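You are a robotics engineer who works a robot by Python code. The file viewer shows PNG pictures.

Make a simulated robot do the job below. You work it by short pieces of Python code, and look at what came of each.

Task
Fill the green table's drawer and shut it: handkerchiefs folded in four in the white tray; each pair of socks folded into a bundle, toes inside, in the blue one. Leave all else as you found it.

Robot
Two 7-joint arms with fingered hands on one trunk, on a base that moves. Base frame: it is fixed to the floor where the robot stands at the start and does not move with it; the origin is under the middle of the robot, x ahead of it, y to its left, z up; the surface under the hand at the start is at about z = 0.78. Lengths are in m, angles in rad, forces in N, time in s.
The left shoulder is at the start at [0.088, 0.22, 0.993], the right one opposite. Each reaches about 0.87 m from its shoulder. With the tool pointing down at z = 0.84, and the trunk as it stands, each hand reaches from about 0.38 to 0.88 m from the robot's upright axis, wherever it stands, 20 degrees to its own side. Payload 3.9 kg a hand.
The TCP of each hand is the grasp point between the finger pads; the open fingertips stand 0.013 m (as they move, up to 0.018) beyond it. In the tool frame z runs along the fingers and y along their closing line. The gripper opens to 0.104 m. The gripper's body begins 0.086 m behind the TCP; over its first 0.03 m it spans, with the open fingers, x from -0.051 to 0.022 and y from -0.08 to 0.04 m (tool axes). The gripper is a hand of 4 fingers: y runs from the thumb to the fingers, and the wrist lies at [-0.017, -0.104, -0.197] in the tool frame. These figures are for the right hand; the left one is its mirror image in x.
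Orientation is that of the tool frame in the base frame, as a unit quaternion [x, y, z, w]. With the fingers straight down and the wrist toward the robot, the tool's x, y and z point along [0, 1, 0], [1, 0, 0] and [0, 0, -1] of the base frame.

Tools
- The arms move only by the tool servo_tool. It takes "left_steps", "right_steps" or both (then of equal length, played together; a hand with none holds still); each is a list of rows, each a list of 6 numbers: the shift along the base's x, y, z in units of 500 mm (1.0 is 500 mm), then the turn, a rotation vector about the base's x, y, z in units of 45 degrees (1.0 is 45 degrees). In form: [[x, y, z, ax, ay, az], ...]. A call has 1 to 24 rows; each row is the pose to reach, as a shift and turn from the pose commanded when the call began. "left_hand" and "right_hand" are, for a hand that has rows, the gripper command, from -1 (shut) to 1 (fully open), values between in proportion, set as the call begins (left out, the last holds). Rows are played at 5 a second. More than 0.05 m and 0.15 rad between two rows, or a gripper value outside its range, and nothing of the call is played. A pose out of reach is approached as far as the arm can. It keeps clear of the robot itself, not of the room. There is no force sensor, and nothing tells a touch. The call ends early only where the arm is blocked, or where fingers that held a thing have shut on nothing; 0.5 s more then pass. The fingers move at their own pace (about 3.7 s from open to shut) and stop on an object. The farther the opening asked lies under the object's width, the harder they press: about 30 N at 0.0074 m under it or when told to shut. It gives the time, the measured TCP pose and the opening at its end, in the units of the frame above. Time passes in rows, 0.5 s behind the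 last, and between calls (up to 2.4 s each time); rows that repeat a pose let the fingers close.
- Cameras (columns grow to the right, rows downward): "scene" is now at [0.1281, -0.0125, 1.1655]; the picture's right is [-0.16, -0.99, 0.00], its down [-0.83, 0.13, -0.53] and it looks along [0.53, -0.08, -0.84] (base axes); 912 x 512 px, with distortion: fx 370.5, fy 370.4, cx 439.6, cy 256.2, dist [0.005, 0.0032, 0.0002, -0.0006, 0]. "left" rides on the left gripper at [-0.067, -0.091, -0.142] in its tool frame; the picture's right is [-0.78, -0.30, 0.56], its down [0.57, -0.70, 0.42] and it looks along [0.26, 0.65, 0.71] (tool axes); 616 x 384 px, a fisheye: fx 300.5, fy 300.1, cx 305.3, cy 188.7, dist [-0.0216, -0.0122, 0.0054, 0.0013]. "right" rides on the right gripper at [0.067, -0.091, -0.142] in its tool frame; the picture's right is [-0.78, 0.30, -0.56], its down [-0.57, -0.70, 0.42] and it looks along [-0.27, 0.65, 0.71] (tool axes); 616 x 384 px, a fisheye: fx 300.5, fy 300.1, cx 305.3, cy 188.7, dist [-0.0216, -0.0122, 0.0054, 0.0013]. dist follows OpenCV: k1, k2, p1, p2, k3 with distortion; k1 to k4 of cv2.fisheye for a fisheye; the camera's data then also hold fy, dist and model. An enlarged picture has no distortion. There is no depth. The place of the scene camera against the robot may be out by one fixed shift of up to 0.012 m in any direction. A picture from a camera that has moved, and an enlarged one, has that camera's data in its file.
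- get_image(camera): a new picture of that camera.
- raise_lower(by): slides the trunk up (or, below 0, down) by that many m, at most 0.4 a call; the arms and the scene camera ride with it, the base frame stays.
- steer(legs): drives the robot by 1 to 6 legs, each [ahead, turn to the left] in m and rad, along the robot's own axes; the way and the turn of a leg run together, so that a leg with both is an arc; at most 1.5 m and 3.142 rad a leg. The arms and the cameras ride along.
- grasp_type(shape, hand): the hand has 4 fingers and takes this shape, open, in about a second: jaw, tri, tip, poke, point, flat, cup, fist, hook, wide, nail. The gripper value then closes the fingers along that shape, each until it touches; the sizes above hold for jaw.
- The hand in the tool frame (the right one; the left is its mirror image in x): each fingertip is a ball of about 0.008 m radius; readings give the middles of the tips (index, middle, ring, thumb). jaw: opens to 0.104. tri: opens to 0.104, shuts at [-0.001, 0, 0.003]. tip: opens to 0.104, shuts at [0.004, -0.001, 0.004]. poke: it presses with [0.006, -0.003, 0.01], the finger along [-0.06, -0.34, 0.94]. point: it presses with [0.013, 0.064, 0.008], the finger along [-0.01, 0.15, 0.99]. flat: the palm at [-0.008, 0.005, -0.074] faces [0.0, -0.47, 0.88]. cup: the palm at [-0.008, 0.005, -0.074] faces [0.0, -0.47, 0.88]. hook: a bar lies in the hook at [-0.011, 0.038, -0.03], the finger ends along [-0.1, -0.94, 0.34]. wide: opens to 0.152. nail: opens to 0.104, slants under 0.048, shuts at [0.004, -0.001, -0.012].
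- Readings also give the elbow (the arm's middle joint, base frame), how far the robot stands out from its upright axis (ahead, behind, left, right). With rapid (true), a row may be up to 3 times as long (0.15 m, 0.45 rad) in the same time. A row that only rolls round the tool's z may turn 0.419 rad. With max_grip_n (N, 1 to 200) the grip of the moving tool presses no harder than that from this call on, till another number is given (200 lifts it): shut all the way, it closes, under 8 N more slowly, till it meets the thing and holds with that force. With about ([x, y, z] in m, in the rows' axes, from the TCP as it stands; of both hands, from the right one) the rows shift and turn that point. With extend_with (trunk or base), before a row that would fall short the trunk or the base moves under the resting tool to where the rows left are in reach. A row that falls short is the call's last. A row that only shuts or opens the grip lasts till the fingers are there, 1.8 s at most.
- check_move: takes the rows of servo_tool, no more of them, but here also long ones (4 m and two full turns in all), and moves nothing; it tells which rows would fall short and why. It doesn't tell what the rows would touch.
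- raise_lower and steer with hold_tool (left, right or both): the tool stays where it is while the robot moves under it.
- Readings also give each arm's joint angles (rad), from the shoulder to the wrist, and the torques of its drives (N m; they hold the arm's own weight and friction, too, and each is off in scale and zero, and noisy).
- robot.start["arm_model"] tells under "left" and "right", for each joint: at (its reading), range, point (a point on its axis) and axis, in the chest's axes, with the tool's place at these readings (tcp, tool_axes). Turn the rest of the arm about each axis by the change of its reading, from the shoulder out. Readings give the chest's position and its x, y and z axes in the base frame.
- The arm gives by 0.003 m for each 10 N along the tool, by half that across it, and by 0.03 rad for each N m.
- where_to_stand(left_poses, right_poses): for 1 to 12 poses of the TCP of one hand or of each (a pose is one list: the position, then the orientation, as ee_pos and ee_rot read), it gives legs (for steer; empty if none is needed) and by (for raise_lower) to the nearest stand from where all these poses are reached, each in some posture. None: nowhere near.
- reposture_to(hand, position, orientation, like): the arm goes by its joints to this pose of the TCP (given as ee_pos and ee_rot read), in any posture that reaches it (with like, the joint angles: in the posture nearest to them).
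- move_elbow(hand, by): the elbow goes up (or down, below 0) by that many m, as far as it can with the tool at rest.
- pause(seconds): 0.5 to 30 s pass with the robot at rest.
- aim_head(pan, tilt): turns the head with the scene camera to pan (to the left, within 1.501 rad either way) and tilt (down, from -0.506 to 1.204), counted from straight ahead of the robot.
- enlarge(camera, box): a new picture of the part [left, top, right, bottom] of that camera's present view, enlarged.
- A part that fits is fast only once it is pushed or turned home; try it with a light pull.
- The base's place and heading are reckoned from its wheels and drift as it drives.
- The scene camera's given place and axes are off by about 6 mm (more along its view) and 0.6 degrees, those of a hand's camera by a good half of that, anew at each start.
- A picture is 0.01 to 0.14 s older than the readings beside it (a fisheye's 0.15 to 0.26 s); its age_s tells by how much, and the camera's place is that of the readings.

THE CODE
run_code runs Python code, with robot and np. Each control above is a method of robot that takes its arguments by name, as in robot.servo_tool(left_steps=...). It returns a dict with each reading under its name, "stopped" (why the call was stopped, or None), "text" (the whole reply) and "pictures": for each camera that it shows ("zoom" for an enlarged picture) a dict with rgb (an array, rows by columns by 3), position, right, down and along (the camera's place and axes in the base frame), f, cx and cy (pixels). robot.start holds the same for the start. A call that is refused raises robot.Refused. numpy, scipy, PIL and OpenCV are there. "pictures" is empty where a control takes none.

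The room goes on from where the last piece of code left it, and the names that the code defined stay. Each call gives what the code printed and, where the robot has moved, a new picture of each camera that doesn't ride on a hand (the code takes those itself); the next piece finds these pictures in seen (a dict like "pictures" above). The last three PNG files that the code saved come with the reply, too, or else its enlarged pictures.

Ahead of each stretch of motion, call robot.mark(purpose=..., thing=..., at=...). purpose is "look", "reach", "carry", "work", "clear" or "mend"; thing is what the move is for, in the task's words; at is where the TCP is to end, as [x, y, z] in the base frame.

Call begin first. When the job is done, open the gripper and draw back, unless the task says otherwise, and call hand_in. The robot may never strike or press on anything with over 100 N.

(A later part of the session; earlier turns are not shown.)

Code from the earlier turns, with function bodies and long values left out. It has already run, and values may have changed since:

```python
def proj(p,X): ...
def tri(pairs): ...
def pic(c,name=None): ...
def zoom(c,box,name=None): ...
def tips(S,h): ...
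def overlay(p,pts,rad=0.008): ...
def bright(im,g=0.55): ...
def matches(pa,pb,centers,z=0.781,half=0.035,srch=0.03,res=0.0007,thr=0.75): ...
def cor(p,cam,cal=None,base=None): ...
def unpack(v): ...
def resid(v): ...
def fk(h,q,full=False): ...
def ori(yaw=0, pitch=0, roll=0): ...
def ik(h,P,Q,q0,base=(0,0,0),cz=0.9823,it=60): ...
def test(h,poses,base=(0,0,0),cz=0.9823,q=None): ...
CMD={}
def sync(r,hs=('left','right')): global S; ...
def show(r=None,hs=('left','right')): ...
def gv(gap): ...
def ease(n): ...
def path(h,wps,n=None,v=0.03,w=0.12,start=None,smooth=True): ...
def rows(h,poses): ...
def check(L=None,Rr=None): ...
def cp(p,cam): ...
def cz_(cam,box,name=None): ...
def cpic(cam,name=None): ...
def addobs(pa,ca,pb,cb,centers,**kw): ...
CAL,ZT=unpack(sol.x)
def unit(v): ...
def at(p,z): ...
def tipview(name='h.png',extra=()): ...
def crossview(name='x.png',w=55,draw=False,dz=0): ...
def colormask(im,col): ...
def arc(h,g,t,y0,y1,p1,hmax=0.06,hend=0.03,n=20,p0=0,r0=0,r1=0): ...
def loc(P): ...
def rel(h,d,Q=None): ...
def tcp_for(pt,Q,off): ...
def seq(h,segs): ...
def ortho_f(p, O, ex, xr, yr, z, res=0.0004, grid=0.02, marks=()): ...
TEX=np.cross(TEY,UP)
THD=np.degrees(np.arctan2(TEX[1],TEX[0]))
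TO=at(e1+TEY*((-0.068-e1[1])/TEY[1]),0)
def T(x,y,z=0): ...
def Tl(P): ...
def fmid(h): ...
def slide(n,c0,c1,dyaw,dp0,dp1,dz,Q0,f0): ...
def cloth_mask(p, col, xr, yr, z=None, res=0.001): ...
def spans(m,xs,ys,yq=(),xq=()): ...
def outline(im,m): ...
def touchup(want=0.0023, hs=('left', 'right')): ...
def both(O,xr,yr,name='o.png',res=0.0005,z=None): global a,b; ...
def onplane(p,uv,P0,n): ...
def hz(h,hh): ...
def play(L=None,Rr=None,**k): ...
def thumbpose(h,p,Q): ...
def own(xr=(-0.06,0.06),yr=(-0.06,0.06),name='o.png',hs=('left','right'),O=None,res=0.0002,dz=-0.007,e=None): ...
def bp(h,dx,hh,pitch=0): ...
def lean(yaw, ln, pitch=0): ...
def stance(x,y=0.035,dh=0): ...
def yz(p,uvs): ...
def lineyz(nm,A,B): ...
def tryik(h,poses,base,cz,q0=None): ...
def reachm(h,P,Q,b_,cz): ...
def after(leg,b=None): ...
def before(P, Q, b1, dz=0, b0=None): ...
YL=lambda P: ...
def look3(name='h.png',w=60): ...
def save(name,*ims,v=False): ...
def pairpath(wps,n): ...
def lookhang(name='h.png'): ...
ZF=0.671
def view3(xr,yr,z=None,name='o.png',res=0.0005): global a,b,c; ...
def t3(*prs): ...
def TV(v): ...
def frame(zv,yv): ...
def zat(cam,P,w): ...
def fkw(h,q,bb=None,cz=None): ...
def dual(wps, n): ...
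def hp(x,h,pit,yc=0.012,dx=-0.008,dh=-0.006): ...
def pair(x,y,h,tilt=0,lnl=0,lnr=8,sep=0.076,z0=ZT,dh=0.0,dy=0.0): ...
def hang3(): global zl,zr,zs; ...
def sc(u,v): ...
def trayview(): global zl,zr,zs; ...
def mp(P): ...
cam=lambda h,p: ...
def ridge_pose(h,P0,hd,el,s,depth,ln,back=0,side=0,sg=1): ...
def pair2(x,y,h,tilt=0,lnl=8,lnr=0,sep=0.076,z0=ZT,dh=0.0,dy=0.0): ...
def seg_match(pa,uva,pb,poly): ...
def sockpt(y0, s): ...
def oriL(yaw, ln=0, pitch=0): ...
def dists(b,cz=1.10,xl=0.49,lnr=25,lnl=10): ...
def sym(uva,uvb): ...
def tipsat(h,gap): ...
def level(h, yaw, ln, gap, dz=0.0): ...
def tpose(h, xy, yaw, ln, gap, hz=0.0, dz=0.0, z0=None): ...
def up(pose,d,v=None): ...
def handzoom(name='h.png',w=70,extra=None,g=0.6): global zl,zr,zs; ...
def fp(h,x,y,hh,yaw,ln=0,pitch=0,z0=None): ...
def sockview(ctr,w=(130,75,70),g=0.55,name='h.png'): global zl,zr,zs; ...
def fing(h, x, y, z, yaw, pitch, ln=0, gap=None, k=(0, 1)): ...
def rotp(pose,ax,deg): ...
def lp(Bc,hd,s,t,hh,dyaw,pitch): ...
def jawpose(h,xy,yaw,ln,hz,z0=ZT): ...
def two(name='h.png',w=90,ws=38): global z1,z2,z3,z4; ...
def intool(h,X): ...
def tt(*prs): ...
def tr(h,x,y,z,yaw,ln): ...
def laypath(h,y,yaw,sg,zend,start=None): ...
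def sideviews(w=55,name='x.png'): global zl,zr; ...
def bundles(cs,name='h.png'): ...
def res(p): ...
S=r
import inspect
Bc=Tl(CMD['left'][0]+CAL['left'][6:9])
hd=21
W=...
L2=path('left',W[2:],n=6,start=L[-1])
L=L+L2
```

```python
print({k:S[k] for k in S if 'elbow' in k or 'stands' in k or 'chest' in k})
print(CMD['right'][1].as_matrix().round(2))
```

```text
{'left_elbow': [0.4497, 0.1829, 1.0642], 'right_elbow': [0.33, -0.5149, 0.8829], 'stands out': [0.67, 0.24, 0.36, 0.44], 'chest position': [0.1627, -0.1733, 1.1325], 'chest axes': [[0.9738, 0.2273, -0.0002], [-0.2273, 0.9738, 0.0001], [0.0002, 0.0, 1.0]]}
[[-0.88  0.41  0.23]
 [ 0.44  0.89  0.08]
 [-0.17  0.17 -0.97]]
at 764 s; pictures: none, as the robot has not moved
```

```python
print([k for k in S.keys()])
b0=S['robot x, y, heading']; cz=S['chest position'][2]
leg=[-0.258,-0.30]; b1=after(leg); print(Tl(np.array([b1[0],b1[1],0])),np.degrees(b1[2])-THD)
ctr=(0.252,0.047)
for h,yaw,ln,hz_,ly,sg in (('left',-75,-4,0.001,-86,1),('right',105,4,0.004,86,-1)):
    q0=S[[k for k in S if h in k and 'joint' in k and 'torq' not in k][0]]
    G=jawpose(h,ctr,yaw,ln,hz_)
    pth=path(h,[up(G,0.07),G],n=10)
    o=tryik(h,pth,b0,cz,q0)
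    print(h,'pick'); [print('  ',x) for x in o[::3]]
    a,b_=laypath(h,-0.133,ly,sg,0.695,start=tr(h,-0.0,-0.1,0.9,ly,0))
    o=tryik(h,a+b_,b1,cz,o[-1][2])
    print(h,'lay'); [print('  ',x) for x in o[::4]]
```

```text
['stopped', 'text', 'time_s', 'left_ee_pos', 'left_ee_rot', 'left_finger_gap', 'left_shape', 'left_fingertips', 'left_joint angles', 'left_joint torques', 'left_elbow', 'right_ee_pos', 'right_ee_rot', 'right_finger_gap', 'right_shape', 'right_fingertips', 'right_joint angles', 'right_joint torques', 'right_elbow', "left joints allow a turn about the tool's z of", 'trunk travel left (down, up)', 'robot x, y, heading', 'stands out', 'chest position', 'chest axes', 'head pan, tilt', 'pictures']
[-0.4885 -0.1634] 0.22608452120112066
left pick
   (np.float64(0.0), np.float64(0.64), [1.35, 0.67, -1.32, 1.56, 1.4, -1.37, 1.01], [0.36, 0.31, -0.01])
   (np.float64(0.0), np.float64(0.69), [1.25, 0.84, -1.27, 1.82, 1.41, -1.13, 0.52], [0.34, 0.36, -0.02])
   (np.float64(0.0), np.float64(0.65), [1.04, 0.87, -1.05, 1.86, 1.59, -1.09, -0.3], [0.32, 0.38, -0.06])
   (np.float64(0.0), np.float64(0.78), [0.87, 0.75, -0.99, 1.73, 1.57, -1.1, -0.66], [0.3, 0.37, -0.12])
left lay
   (np.float64(0.0), np.float64(0.36), [0.85, 1.06, -0.83, 2.15, 1.58, -1.1, -0.38], [0.27, 0.44, -0.07])
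   (np.float64(0.0), np.float64(0.11), [0.71, 1.06, -0.85, 2.4, 1.26, -1.07, -0.19], [0.24, 0.44, -0.09])
   (np.float64(0.0), np.float64(0.09), [0.41, 0.92, -0.9, 2.42, 0.76, -1.05, -0.27], [0.19, 0.43, -0.17])
   (np.float64(0.0), np.float64(0.18), [0.18, 0.84, -0.99, 2.33, 0.41, -0.92, -0.37], [0.14, 0.42, -0.2])
   (np.float64(0.0), np.float64(0.2), [0.15, 0.84, -1.02, 2.31, 0.46, -0.9, -0.37], [0.13, 0.42, -0.21])
   (np.float64(0.0), np.float64(0.28), [0.22, 0.83, -0.99, 2.23, 0.83, -0.97, -0.39], [0.15, 0.42, -0.2])
right pick
   (np.float64(0.0), np.float64(0.14), [-0.04, 0.88, 0.02, 2.37, 1.14, -1.22, -0.36], [0.09, -0.45, -0.19])
   (np.float64(0.0), np.float64(0.3), [0.58, 0.97, -0.64, 2.21, 1.19, -1.1, -0.12], [0.23, -0.44, -0.12])
   (np.float64(0.0), np.float64(0.64), [0.96, 0.78, -0.95, 1.88, 1.5, -1.11, -0.34], [0.32, -0.37, -0.09])
   (np.float64(0.0), np.float64(0.77), [0.9, 0.7, -1.02, 1.74, 1.47, -1.05, -0.5], [0.31, -0.35, -0.12])
right lay
   (np.float64(0.0), np.float64(0.48), [1.04, 0.78, -1.02, 2.03, 1.38, -1.08, -0.15], [0.33, -0.36, -0.07])
   (np.float64(0.0), np.float64(0.19), [0.9, 0.92, -1.05, 2.33, 1.14, -1.04, -0.01], [0.29, -0.4, -0.09])
   (np.float64(0.0), np.float64(0.17), [0.63, 0.83, -1.12, 2.34, 0.66, -1.03, -0.06], [0.25, -0.4, -0.16])
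   (np.float64(0.0), np.float64(0.27), [0.36, 0.72, -1.16, 2.24, 0.3, -0.95, -0.18], [0.18, -0.39, -0.21])
   (np.float64(0.0), np.float64(0.29), [0.25, 0.68, -1.13, 2.22, 0.35, -0.97, -0.25], [0.16, -0.38, -0.23])
   (np.float64(0.0), np.float64(0.36), [0.3, 0.68, -1.1, 2.15, 0.71, -1.0, -0.27], [0.17, -0.38, -0.22])
at 764 s; pictures: none, as the robot has not moved
```

```python
G=jawpose('left',(0.250,0.048),-75,-4,0.001)
robot.mark(purpose='reach',thing='orange socks bundle',at=list(G[0]))
r=robot.grasp_type(shape='jaw',hand='left'); print(r['stopped']); S=r
mid=(T(0.275,0.055,0.885),oriL(-45,-2,-8))
L=path('left',[mid,up(G,0.062)],n=17)
check(L)
print(tips(S,'left')[:,2].round(3))
```

```text
None
every row is in reach
left fingertips at the last pose, as now bent (base frame): [[0.661, -0.104, 0.85], [0.684, -0.099, 0.847], [0.706, -0.091, 0.848], [0.652, 0.014, 0.851]]
[0.829 0.828 0.832 0.894]
at 765 s; pictures: scene
```

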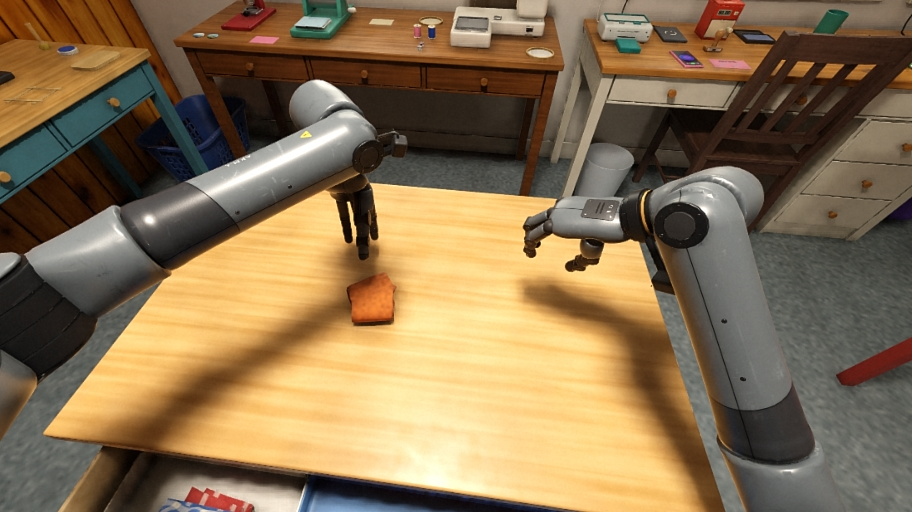

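```python
mid=(T(0.28,0.055,0.872),oriL(-35,-2,-10))
L=path('left',[mid,up(G,0.058)],n=17)
print(min((Q.apply(np.array(S['left_fingertips']))+P)[:,2].min() for P,Q in L))
play(L,gl=0.104)
sockview(T(0.25,0.048,ZT+0.02),w=(120,60,55))
view3((0.16,0.36),(-0.05,0.15),z=ZT+0.02)
```

```text
0.8305855445380049
t 768.7 stopped: None base [0.1661, -0.1731, 0.225] cz 1.1333
left [0.6631, -0.0447, 0.8478] err [ 0.5 -1.6  0.1] ang 0.005 gap 0.1033 q [ 0.91  0.77 -0.9   1.79  1.6  -1.2  -0.6 ] 
   tips [[-0.0124, 0.059, 0.0028], [0.0104, 0.0595, 0.0036], [0.0352, 0.0591, 0.0008], [0.0004, -0.0603, 0.0014]] tipz [0.846  0.8436 0.8446 0.8463]
at 769 s; pictures: scene, h.png, o.png
```

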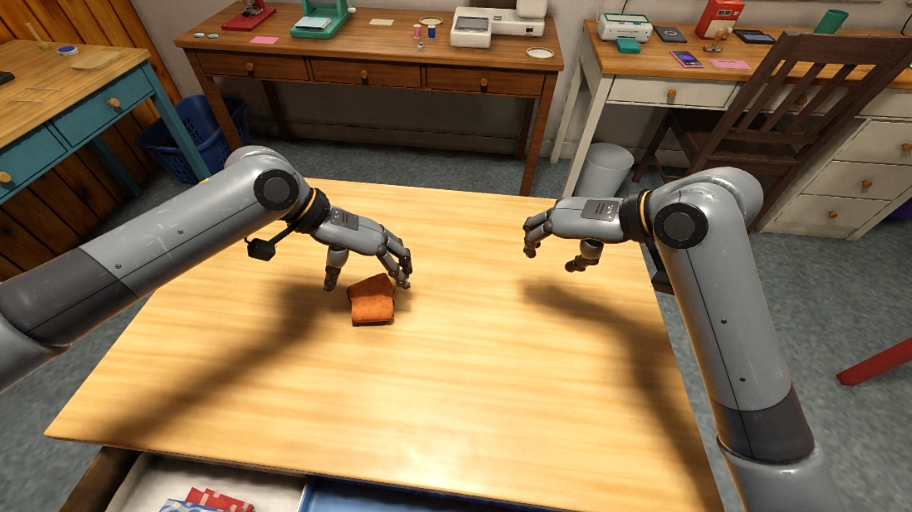

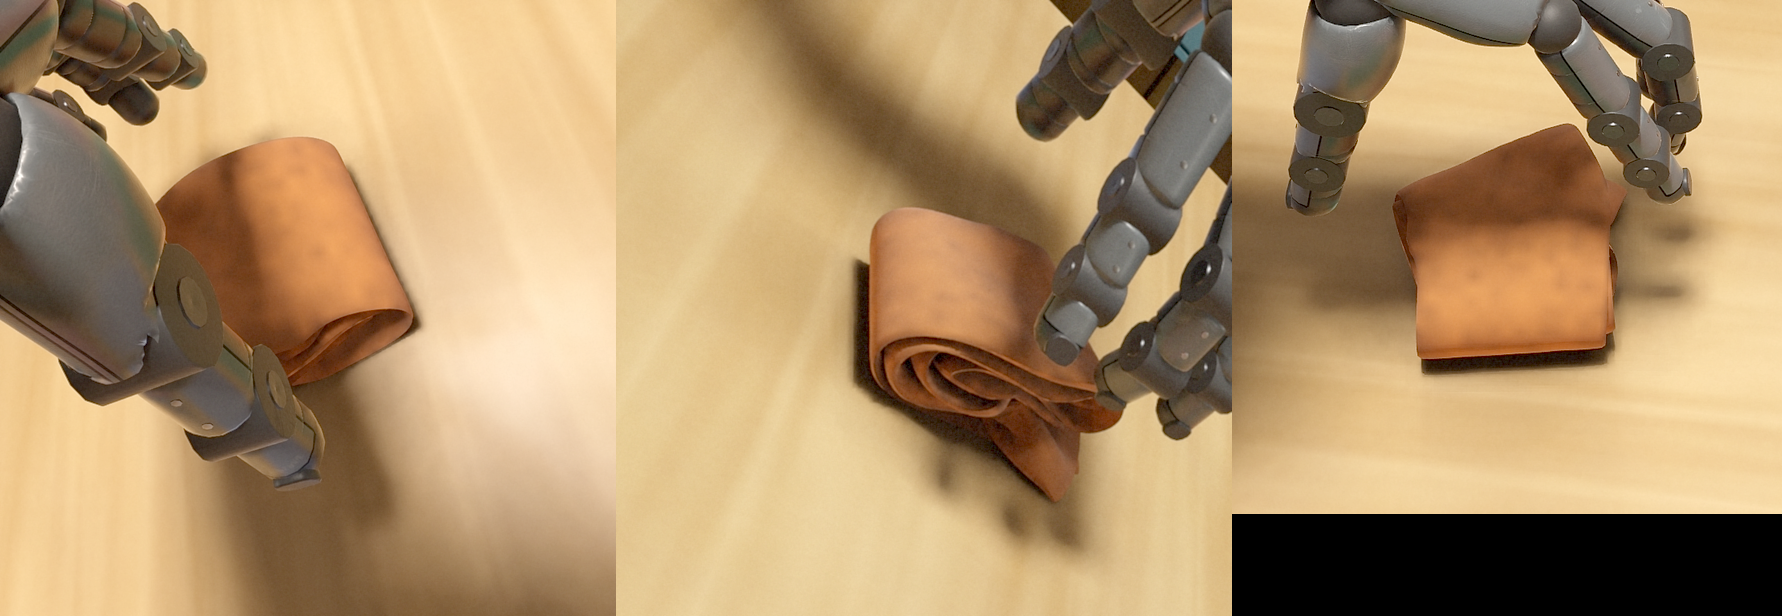

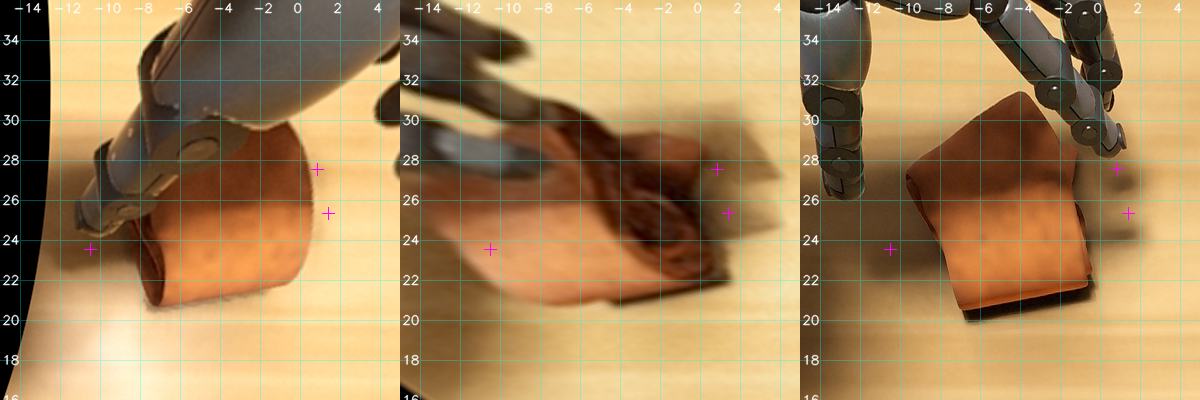

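```python
L=path('left',[G],n=6)
play(L,quiet=True)
robot.mark(purpose='carry',thing='orange socks bundle',at=list(T(-0.143,-0.133,0.695)))
play([G]*8,gl=0.048,max_grip_n=8)
sockview(T(0.25,0.048,ZT+0.02),w=(120,60,55))
```

```text
t 772.9 stopped: None base [0.1661, -0.1731, 0.225] cz 1.1331
left [0.6628, -0.0445, 0.7903] err [ 0.2 -1.4  0.6] ang 0.003 gap 0.0378 q [ 0.86  0.73 -0.97  1.72  1.56 -1.12 -0.67] 
   tips [[-0.0091, 0.0265, 0.004], [0.0115, 0.0271, 0.004], [0.0307, 0.0218, 0.0012], [0.0003, -0.0261, 0.0018]] tipz [0.787  0.7855 0.787  0.7884]
at 773 s; pictures: scene, h.png
```

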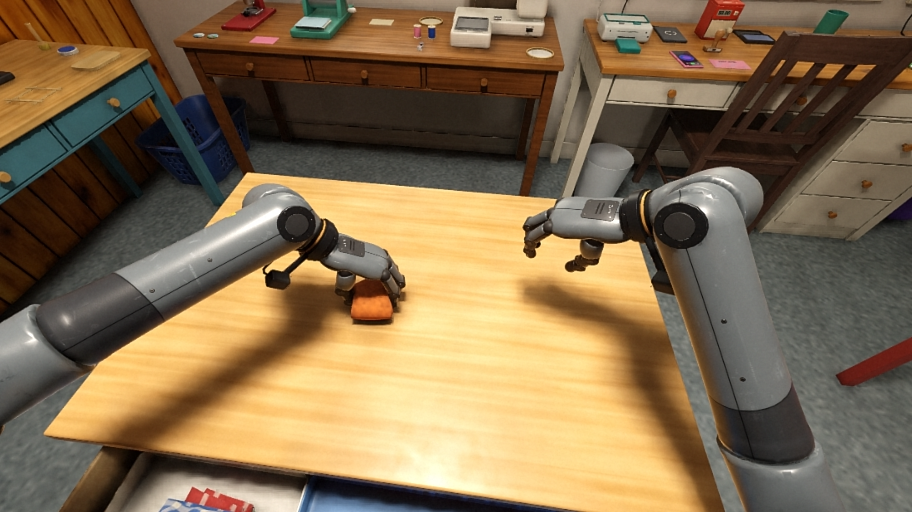

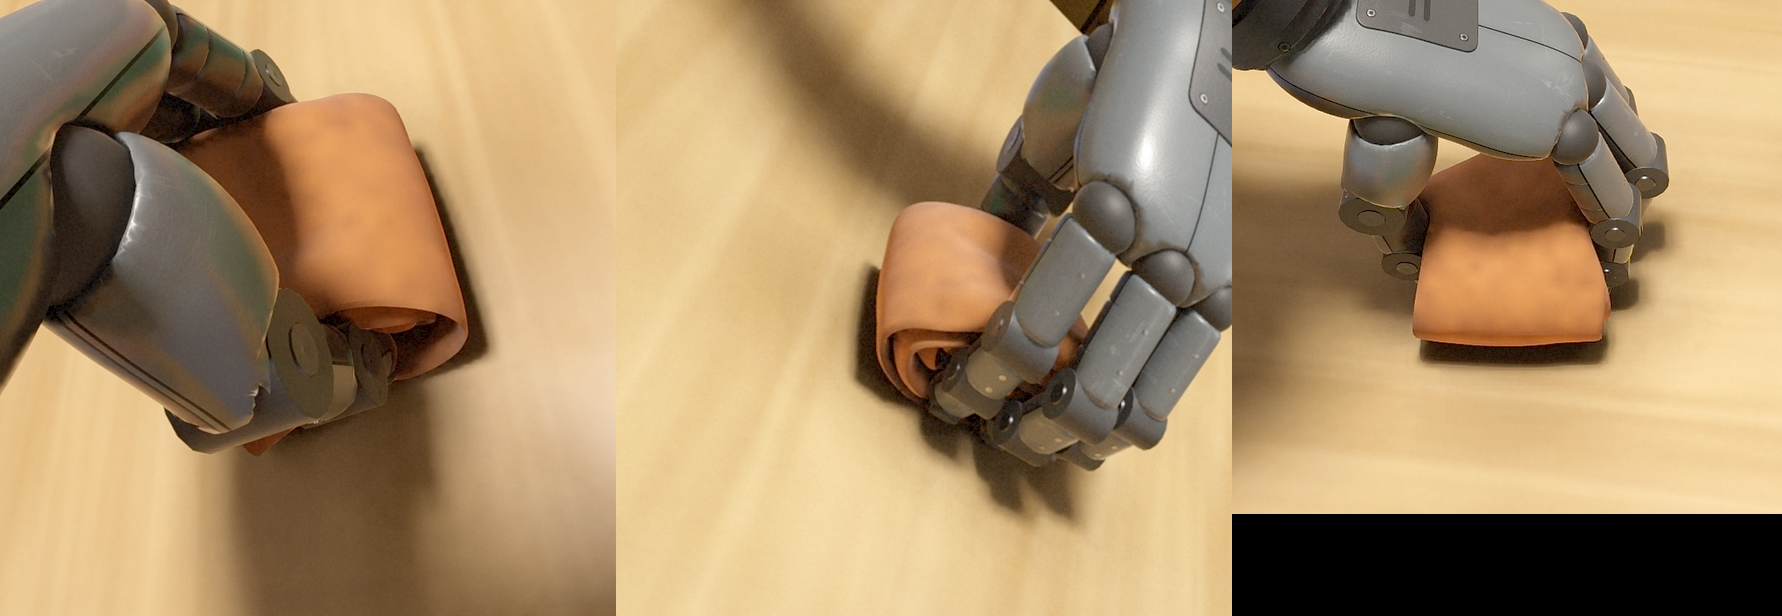

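```python
leg=[-0.285,-0.30]; b1=after(leg); print(Tl(np.array([b1[0],b1[1],0])))
Pc=before(*tr('left',-0.05,-0.133,0.892,-87,4),b1); print(Tl(Pc[0]))
L=path('left',[up(G,0.045),Pc],n=11)
check(L)
play(L)
sockview(T(0.22,0.05,0.865),w=(130,65,65))
```

```text
[-0.515  -0.1675]
[0.2008 0.0434]
every row is in reach
left fingertips at the last pose, as now bent (base frame): [[0.612, -0.07, 0.888], [0.631, -0.065, 0.889], [0.649, -0.054, 0.893], [0.606, -0.016, 0.89]]
t 775.6 stopped: None base [0.1661, -0.1731, 0.225] cz 1.1331
left [0.6134, -0.0414, 0.8925] err [ 0.2 -0.9  0.5] ang 0.002 gap 0.0376 q [ 0.83  0.98 -0.85  2.19  1.42 -1.1  -0.32] 
   tips [[-0.0091, 0.0265, 0.004], [0.0115, 0.0271, 0.004], [0.0307, 0.0218, 0.0012], [0.0003, -0.0261, 0.0018]] tipz [0.8879 0.8893 0.8935 0.8907]
at 776 s; pictures: scene, h.png
```

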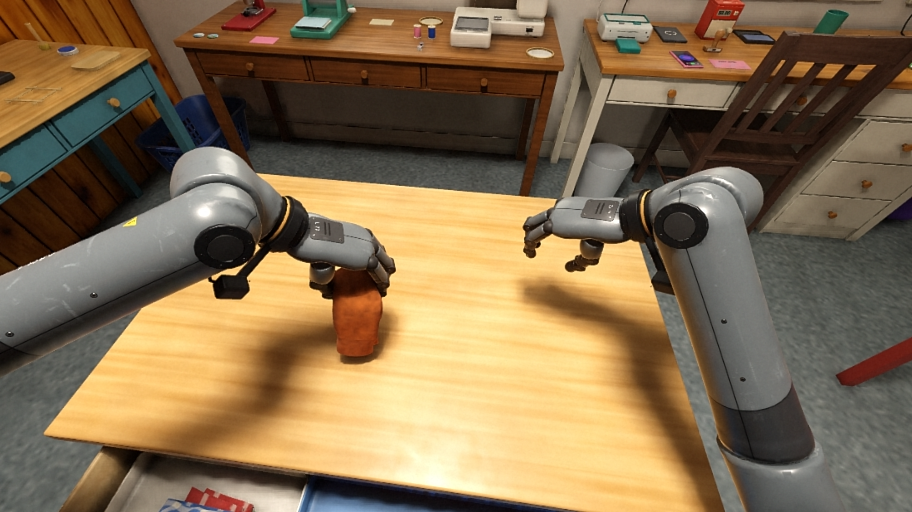

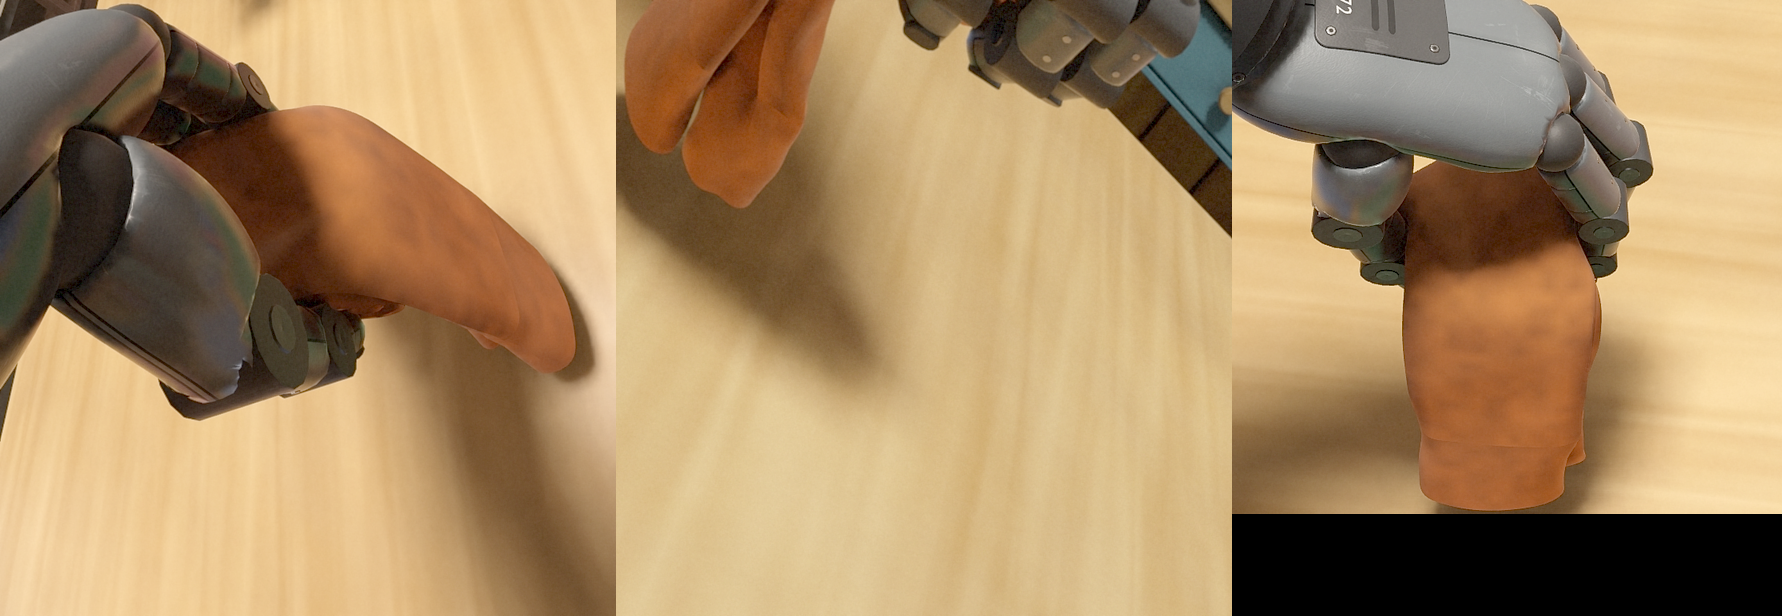

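```python
zr=zat('right',T(0.185,0.04,0.865),75); zl=zat('left',T(0.18,0.04,0.85),130); zs=zat('scene',T(0.17,0.04,0.85),65)
save('h.png',bright(zl['rgb'],0.45),bright(zr['rgb'],0.45),bright(zs['rgb'][:,180:730],0.5))
```

```text
at 777 s; pictures: h.png
```

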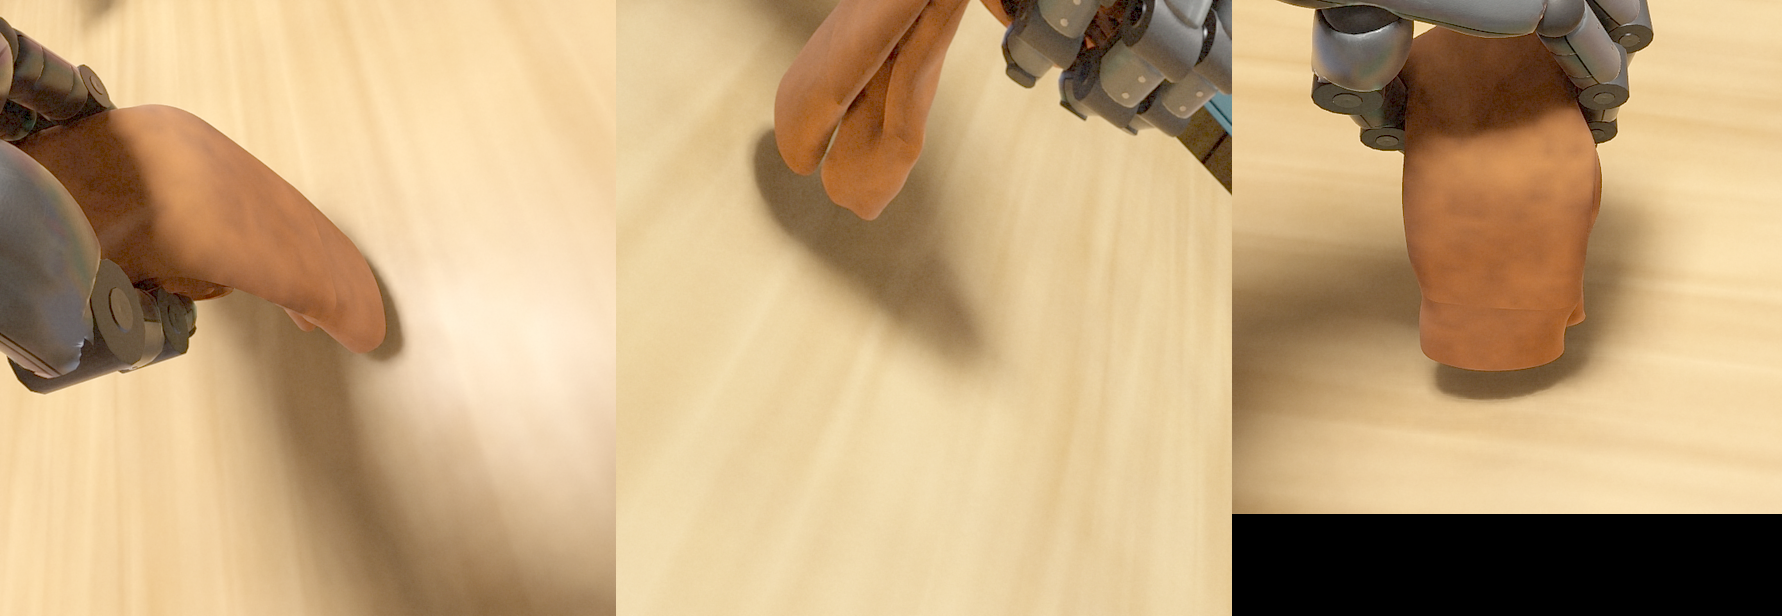

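```python
robot.mark(purpose='carry',thing='orange socks bundle',at=list(T(-0.05,-0.133,0.892)))
r=robot.steer(legs=[leg]); print(r['stopped']); sync(r)
r=robot.aim_head(pan=0.0,tilt=1.08); S=r
show(); print(Tl(np.array(S['left_ee_pos'])),Tl(np.array(S['right_ee_pos'])),Tl(np.r_[S['robot x, y, heading'][:2],0]))
zs=zat('scene',T(-0.11,-0.135,0.69),150)
save('o.png',ortho_f(zs,TO,TEX,(-0.30,0.05),(-0.14,0.42),ZF+0.015,res=0.0005,grid=0.02))
sockview(T(-0.08,-0.135,0.84),w=(140,90,70))
```

```text
None
t 788.5 stopped: None base [-0.1102, -0.1929, -0.078] cz 1.1332
left [0.3548, -0.2054, 0.8924] err [-0.9  0.8  0.4] ang 0.002 gap 0.0376 q [ 0.83  0.98 -0.85  2.19  1.43 -1.11 -0.32] 
   tips [[-0.0091, 0.0265, 0.004], [0.0115, 0.0271, 0.004], [0.0307, 0.0218, 0.0012], [0.0003, -0.0261, 0.0018]] tipz [0.8878 0.8892 0.8933 0.8907]
right [0.3424, -0.5004, 0.8994] err [-0.3  0.6  0.5] ang 0.002 gap 0.0457 q [-0.04  0.51  0.21  2.35  1.03 -1.5  -0.56] 
   tips [[0.0101, 0.03, 0.0036], [-0.0104, 0.0309, 0.0036], [-0.0299, -0.0075, -0.0536], [0.0005, -0.0321, 0.0035]] tipz [0.8993 0.903  0.9553 0.8904]
[-0.0438 -0.1413] [-0.0329 -0.4364] [-0.5083 -0.1655]
at 789 s; pictures: scene, o.png, h.png
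```

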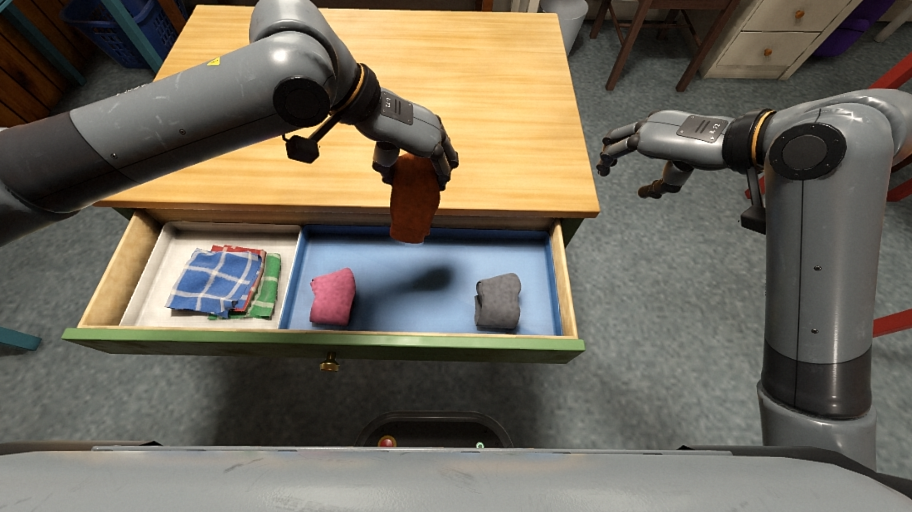

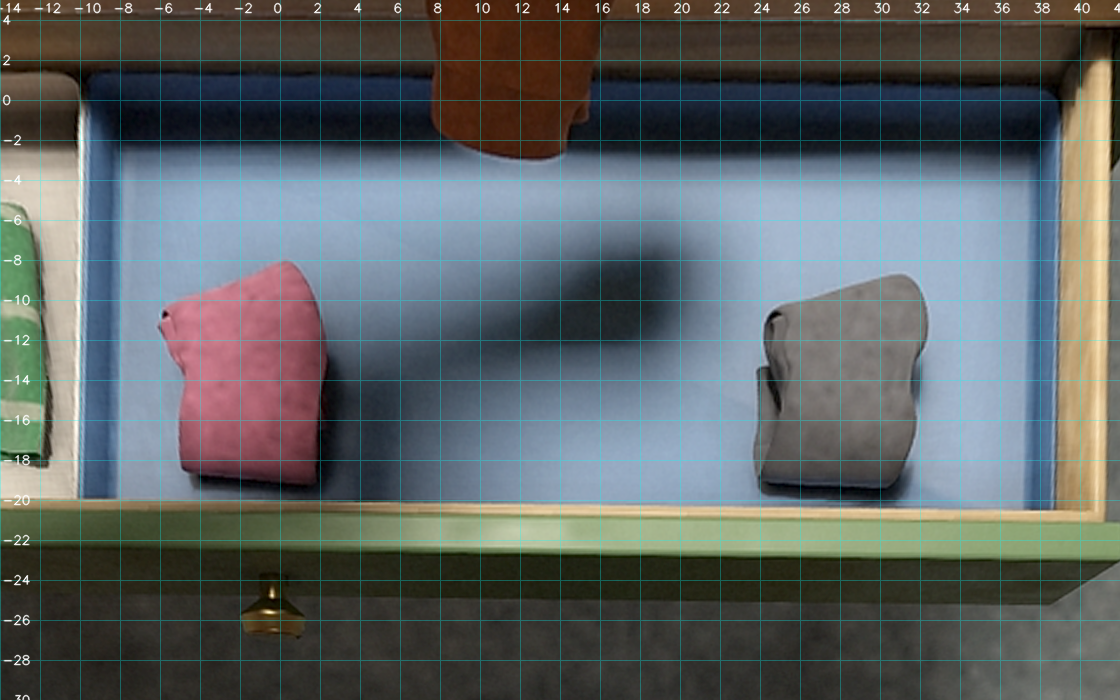

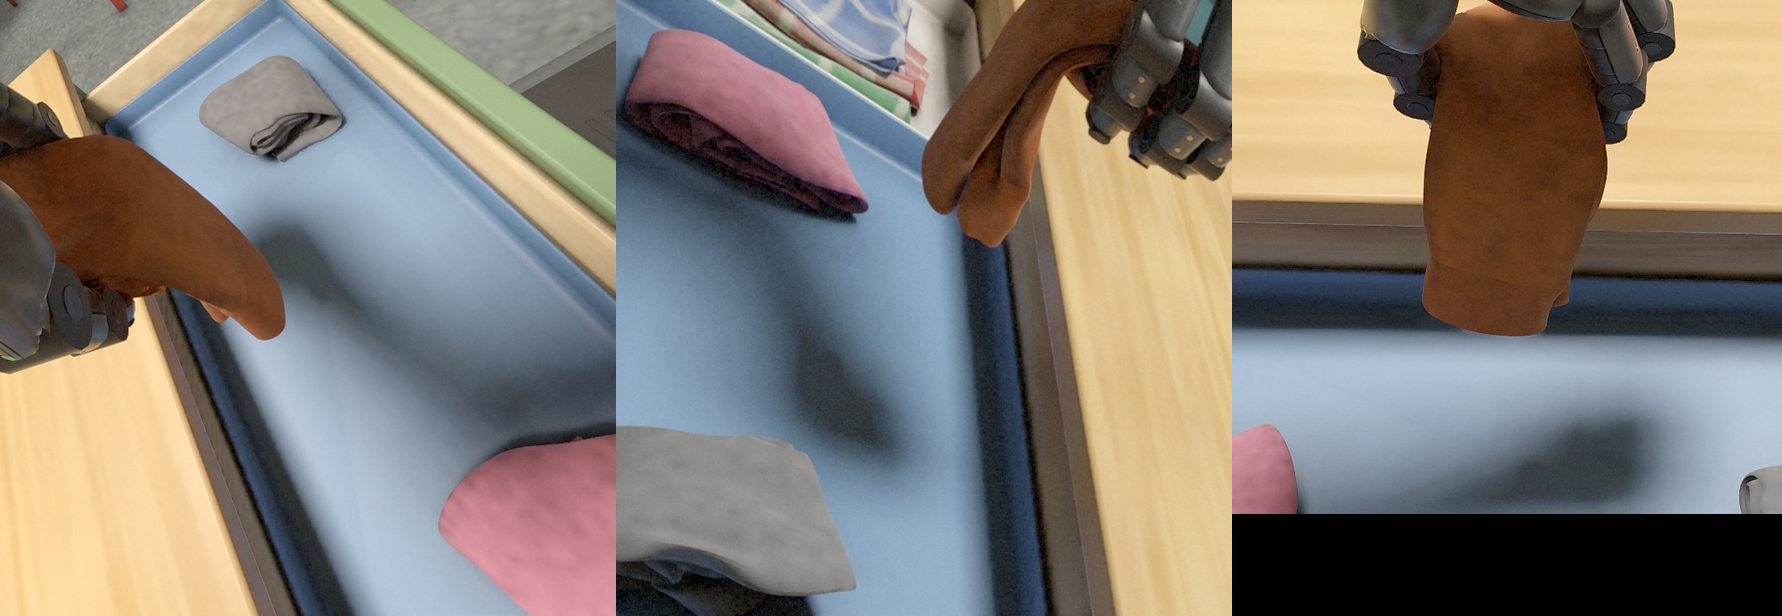

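```python
print(t3((zl,(275,335)),(zs,(425,333))), t3((zr,(326,212)),(zs,(470,334))), t3((zr,(372,245)),(zs,(510,303))))
A_,B_=laypath('left',-0.133,-86,1,0.695)
check(A_)
print([np.r_[Tl(p),p[2]].round(3) for p,q in A_[::3]])
```

```text
(array([-0.0644, -0.1105,  0.7481]), ([0.003988986086137415, 0.003988986086137354],)) (array([-0.0843, -0.1377,  0.7952]), ([0.003887096549741559, 0.0038870965497414737],)) (array([-0.0688, -0.155 ,  0.8011]), ([0.006442946873300583, 0.006442946873300518],))
every row is in reach
left fingertips at the last pose, as now bent (base frame): [[0.274, -0.221, 0.721], [0.293, -0.221, 0.727], [0.311, -0.216, 0.737], [0.283, -0.168, 0.726]]
[array([-0.052, -0.141,  0.89 ]), array([-0.078, -0.136,  0.874]), array([-0.079, -0.136,  0.833]), array([-0.082, -0.136,  0.784]), array([-0.096, -0.136,  0.747]), array([-0.117, -0.136,  0.727])]
at 789 s; pictures: scene
```

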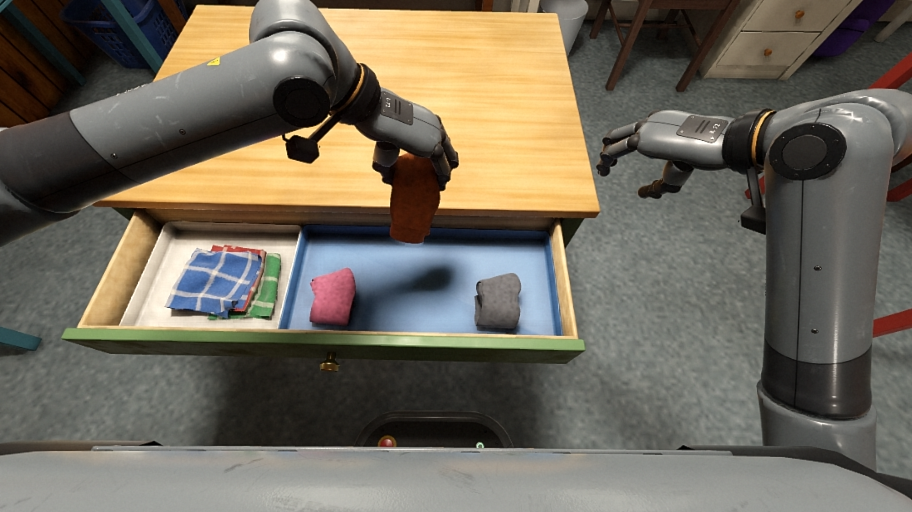

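```python
robot.mark(purpose='carry',thing='orange socks bundle',at=list(T(-0.143,-0.133,0.695)))
play(A_)
sockview(T(-0.125,-0.135,0.705),w=(120,55,50),g=0.5)
```

```text
t 792.3 stopped: None base [-0.1102, -0.1929, -0.078] cz 1.1332
left [0.2815, -0.1944, 0.7273] err [-1.   0.2  0.3] ang 0.003 gap 0.0376 q [ 0.34  0.95 -1.15  2.27  0.44 -0.78 -0.22] 
   tips [[-0.0091, 0.0265, 0.004], [0.0115, 0.0271, 0.004], [0.0307, 0.0218, 0.0012], [0.0003, -0.0261, 0.0018]] tipz [0.7204 0.7275 0.7367 0.7257]
at 792 s; pictures: scene, h.png
```

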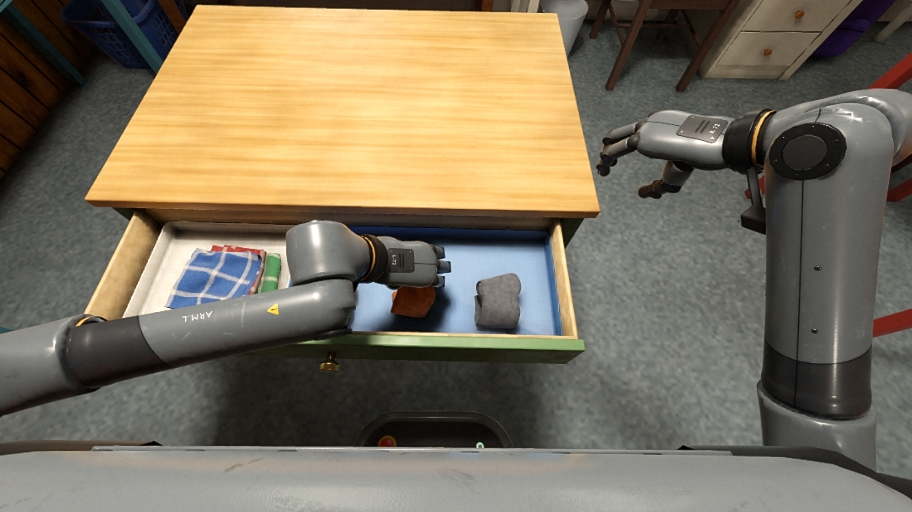

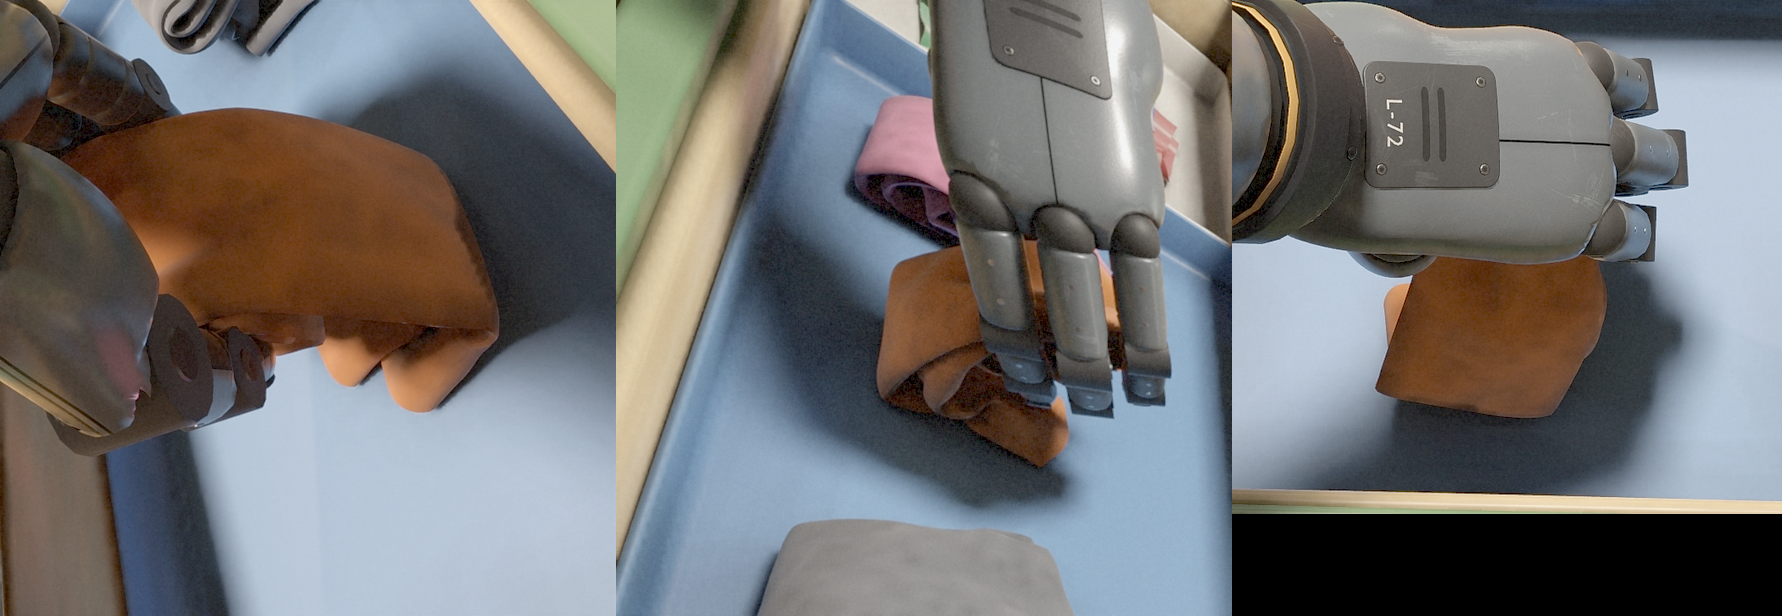

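```python
W=[tr('left',-0.133,-0.133,0.709,-86,8),tr('left',-0.141,-0.133,0.695,-86,-1)]
L=path('left',W,n=6)
play(L)
sockview(T(-0.135,-0.135,0.695),w=(120,50,50),g=0.5)
```

```text
t 794.0 stopped: None base [-0.1102, -0.1929, -0.078] cz 1.1332
left [0.2573, -0.1926, 0.6955] err [-1.2  0.1  0.5] ang 0.007 gap 0.0376 q [ 0.5   0.94 -1.18  2.15  1.   -0.8  -0.32] 
   tips [[-0.0091, 0.0265, 0.004], [0.0115, 0.0271, 0.004], [0.0307, 0.0218, 0.0012], [0.0003, -0.0261, 0.0018]] tipz [0.6915 0.6913 0.6938 0.6938]
at 794 s; pictures: scene, h.png
```

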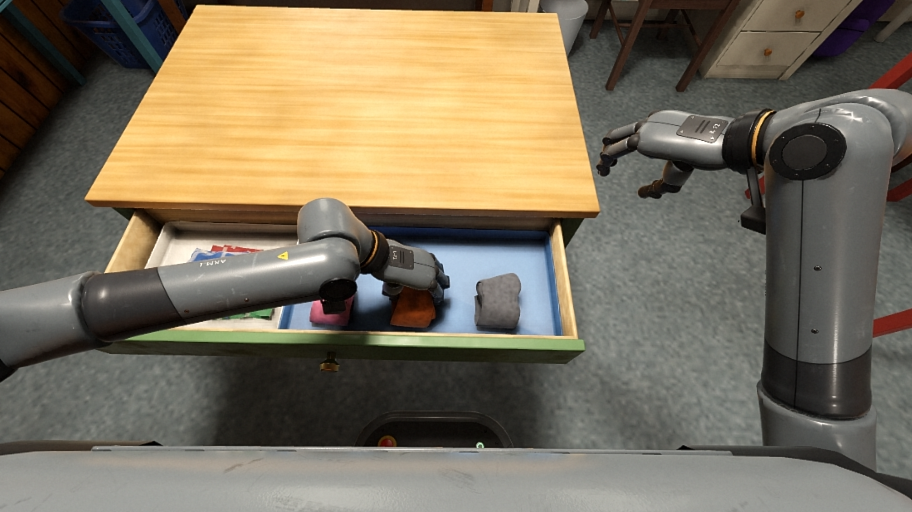

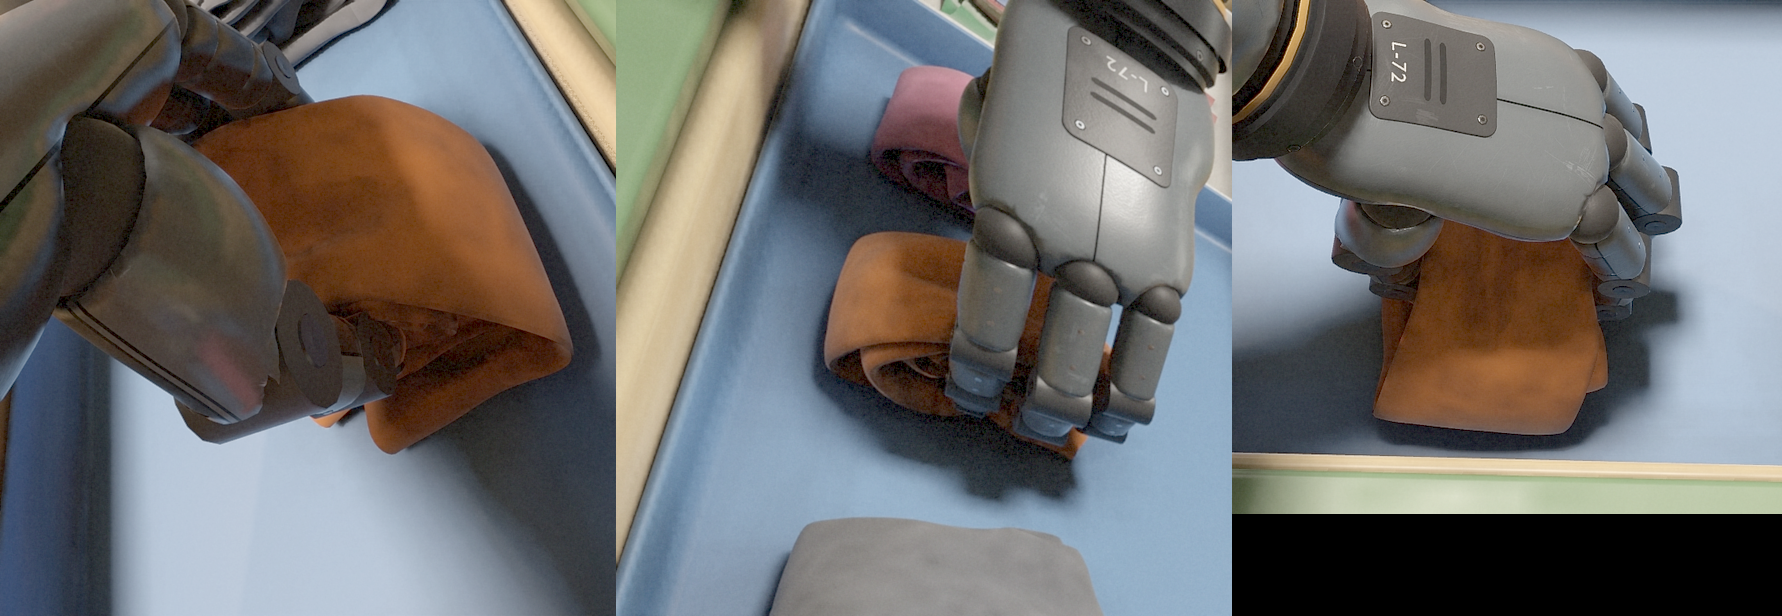

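```python
P0=CMD['left']
E=tr('left',-0.150,-0.128,0.80,-86,0)
robot.mark(purpose='clear',thing='orange socks bundle',at=list(E[0]))
L=[P0]*8+path('left',[up(P0,0.05),E],n=9)
play(L,gl=0.097)
bundles([T(-0.135,-0.135,0.69)])
zs=zat('scene',T(-0.11,-0.135,0.69),150)
save('o.png',ortho_f(zs,TO,TEX,(-0.30,0.05),(-0.14,0.42),ZF+0.015,res=0.0005,grid=0.02))
```

```text
t 798.4 stopped: None base [-0.1102, -0.1929, -0.078] cz 1.1332
left [0.2491, -0.1869, 0.8006] err [-0.9  0.1  0.6] ang 0.003 gap 0.0931 q [ 0.57  1.1  -1.04  2.42  1.12 -0.93 -0.19] 
   tips [[-0.012, 0.0559, 0.0045], [0.0114, 0.0556, 0.0037], [0.0346, 0.0573, 0.0002], [-0.0004, -0.0572, 0.002]] tipz [0.7961 0.7969 0.8004 0.7986]
at 798 s; pictures: scene, h.png, o.png
```

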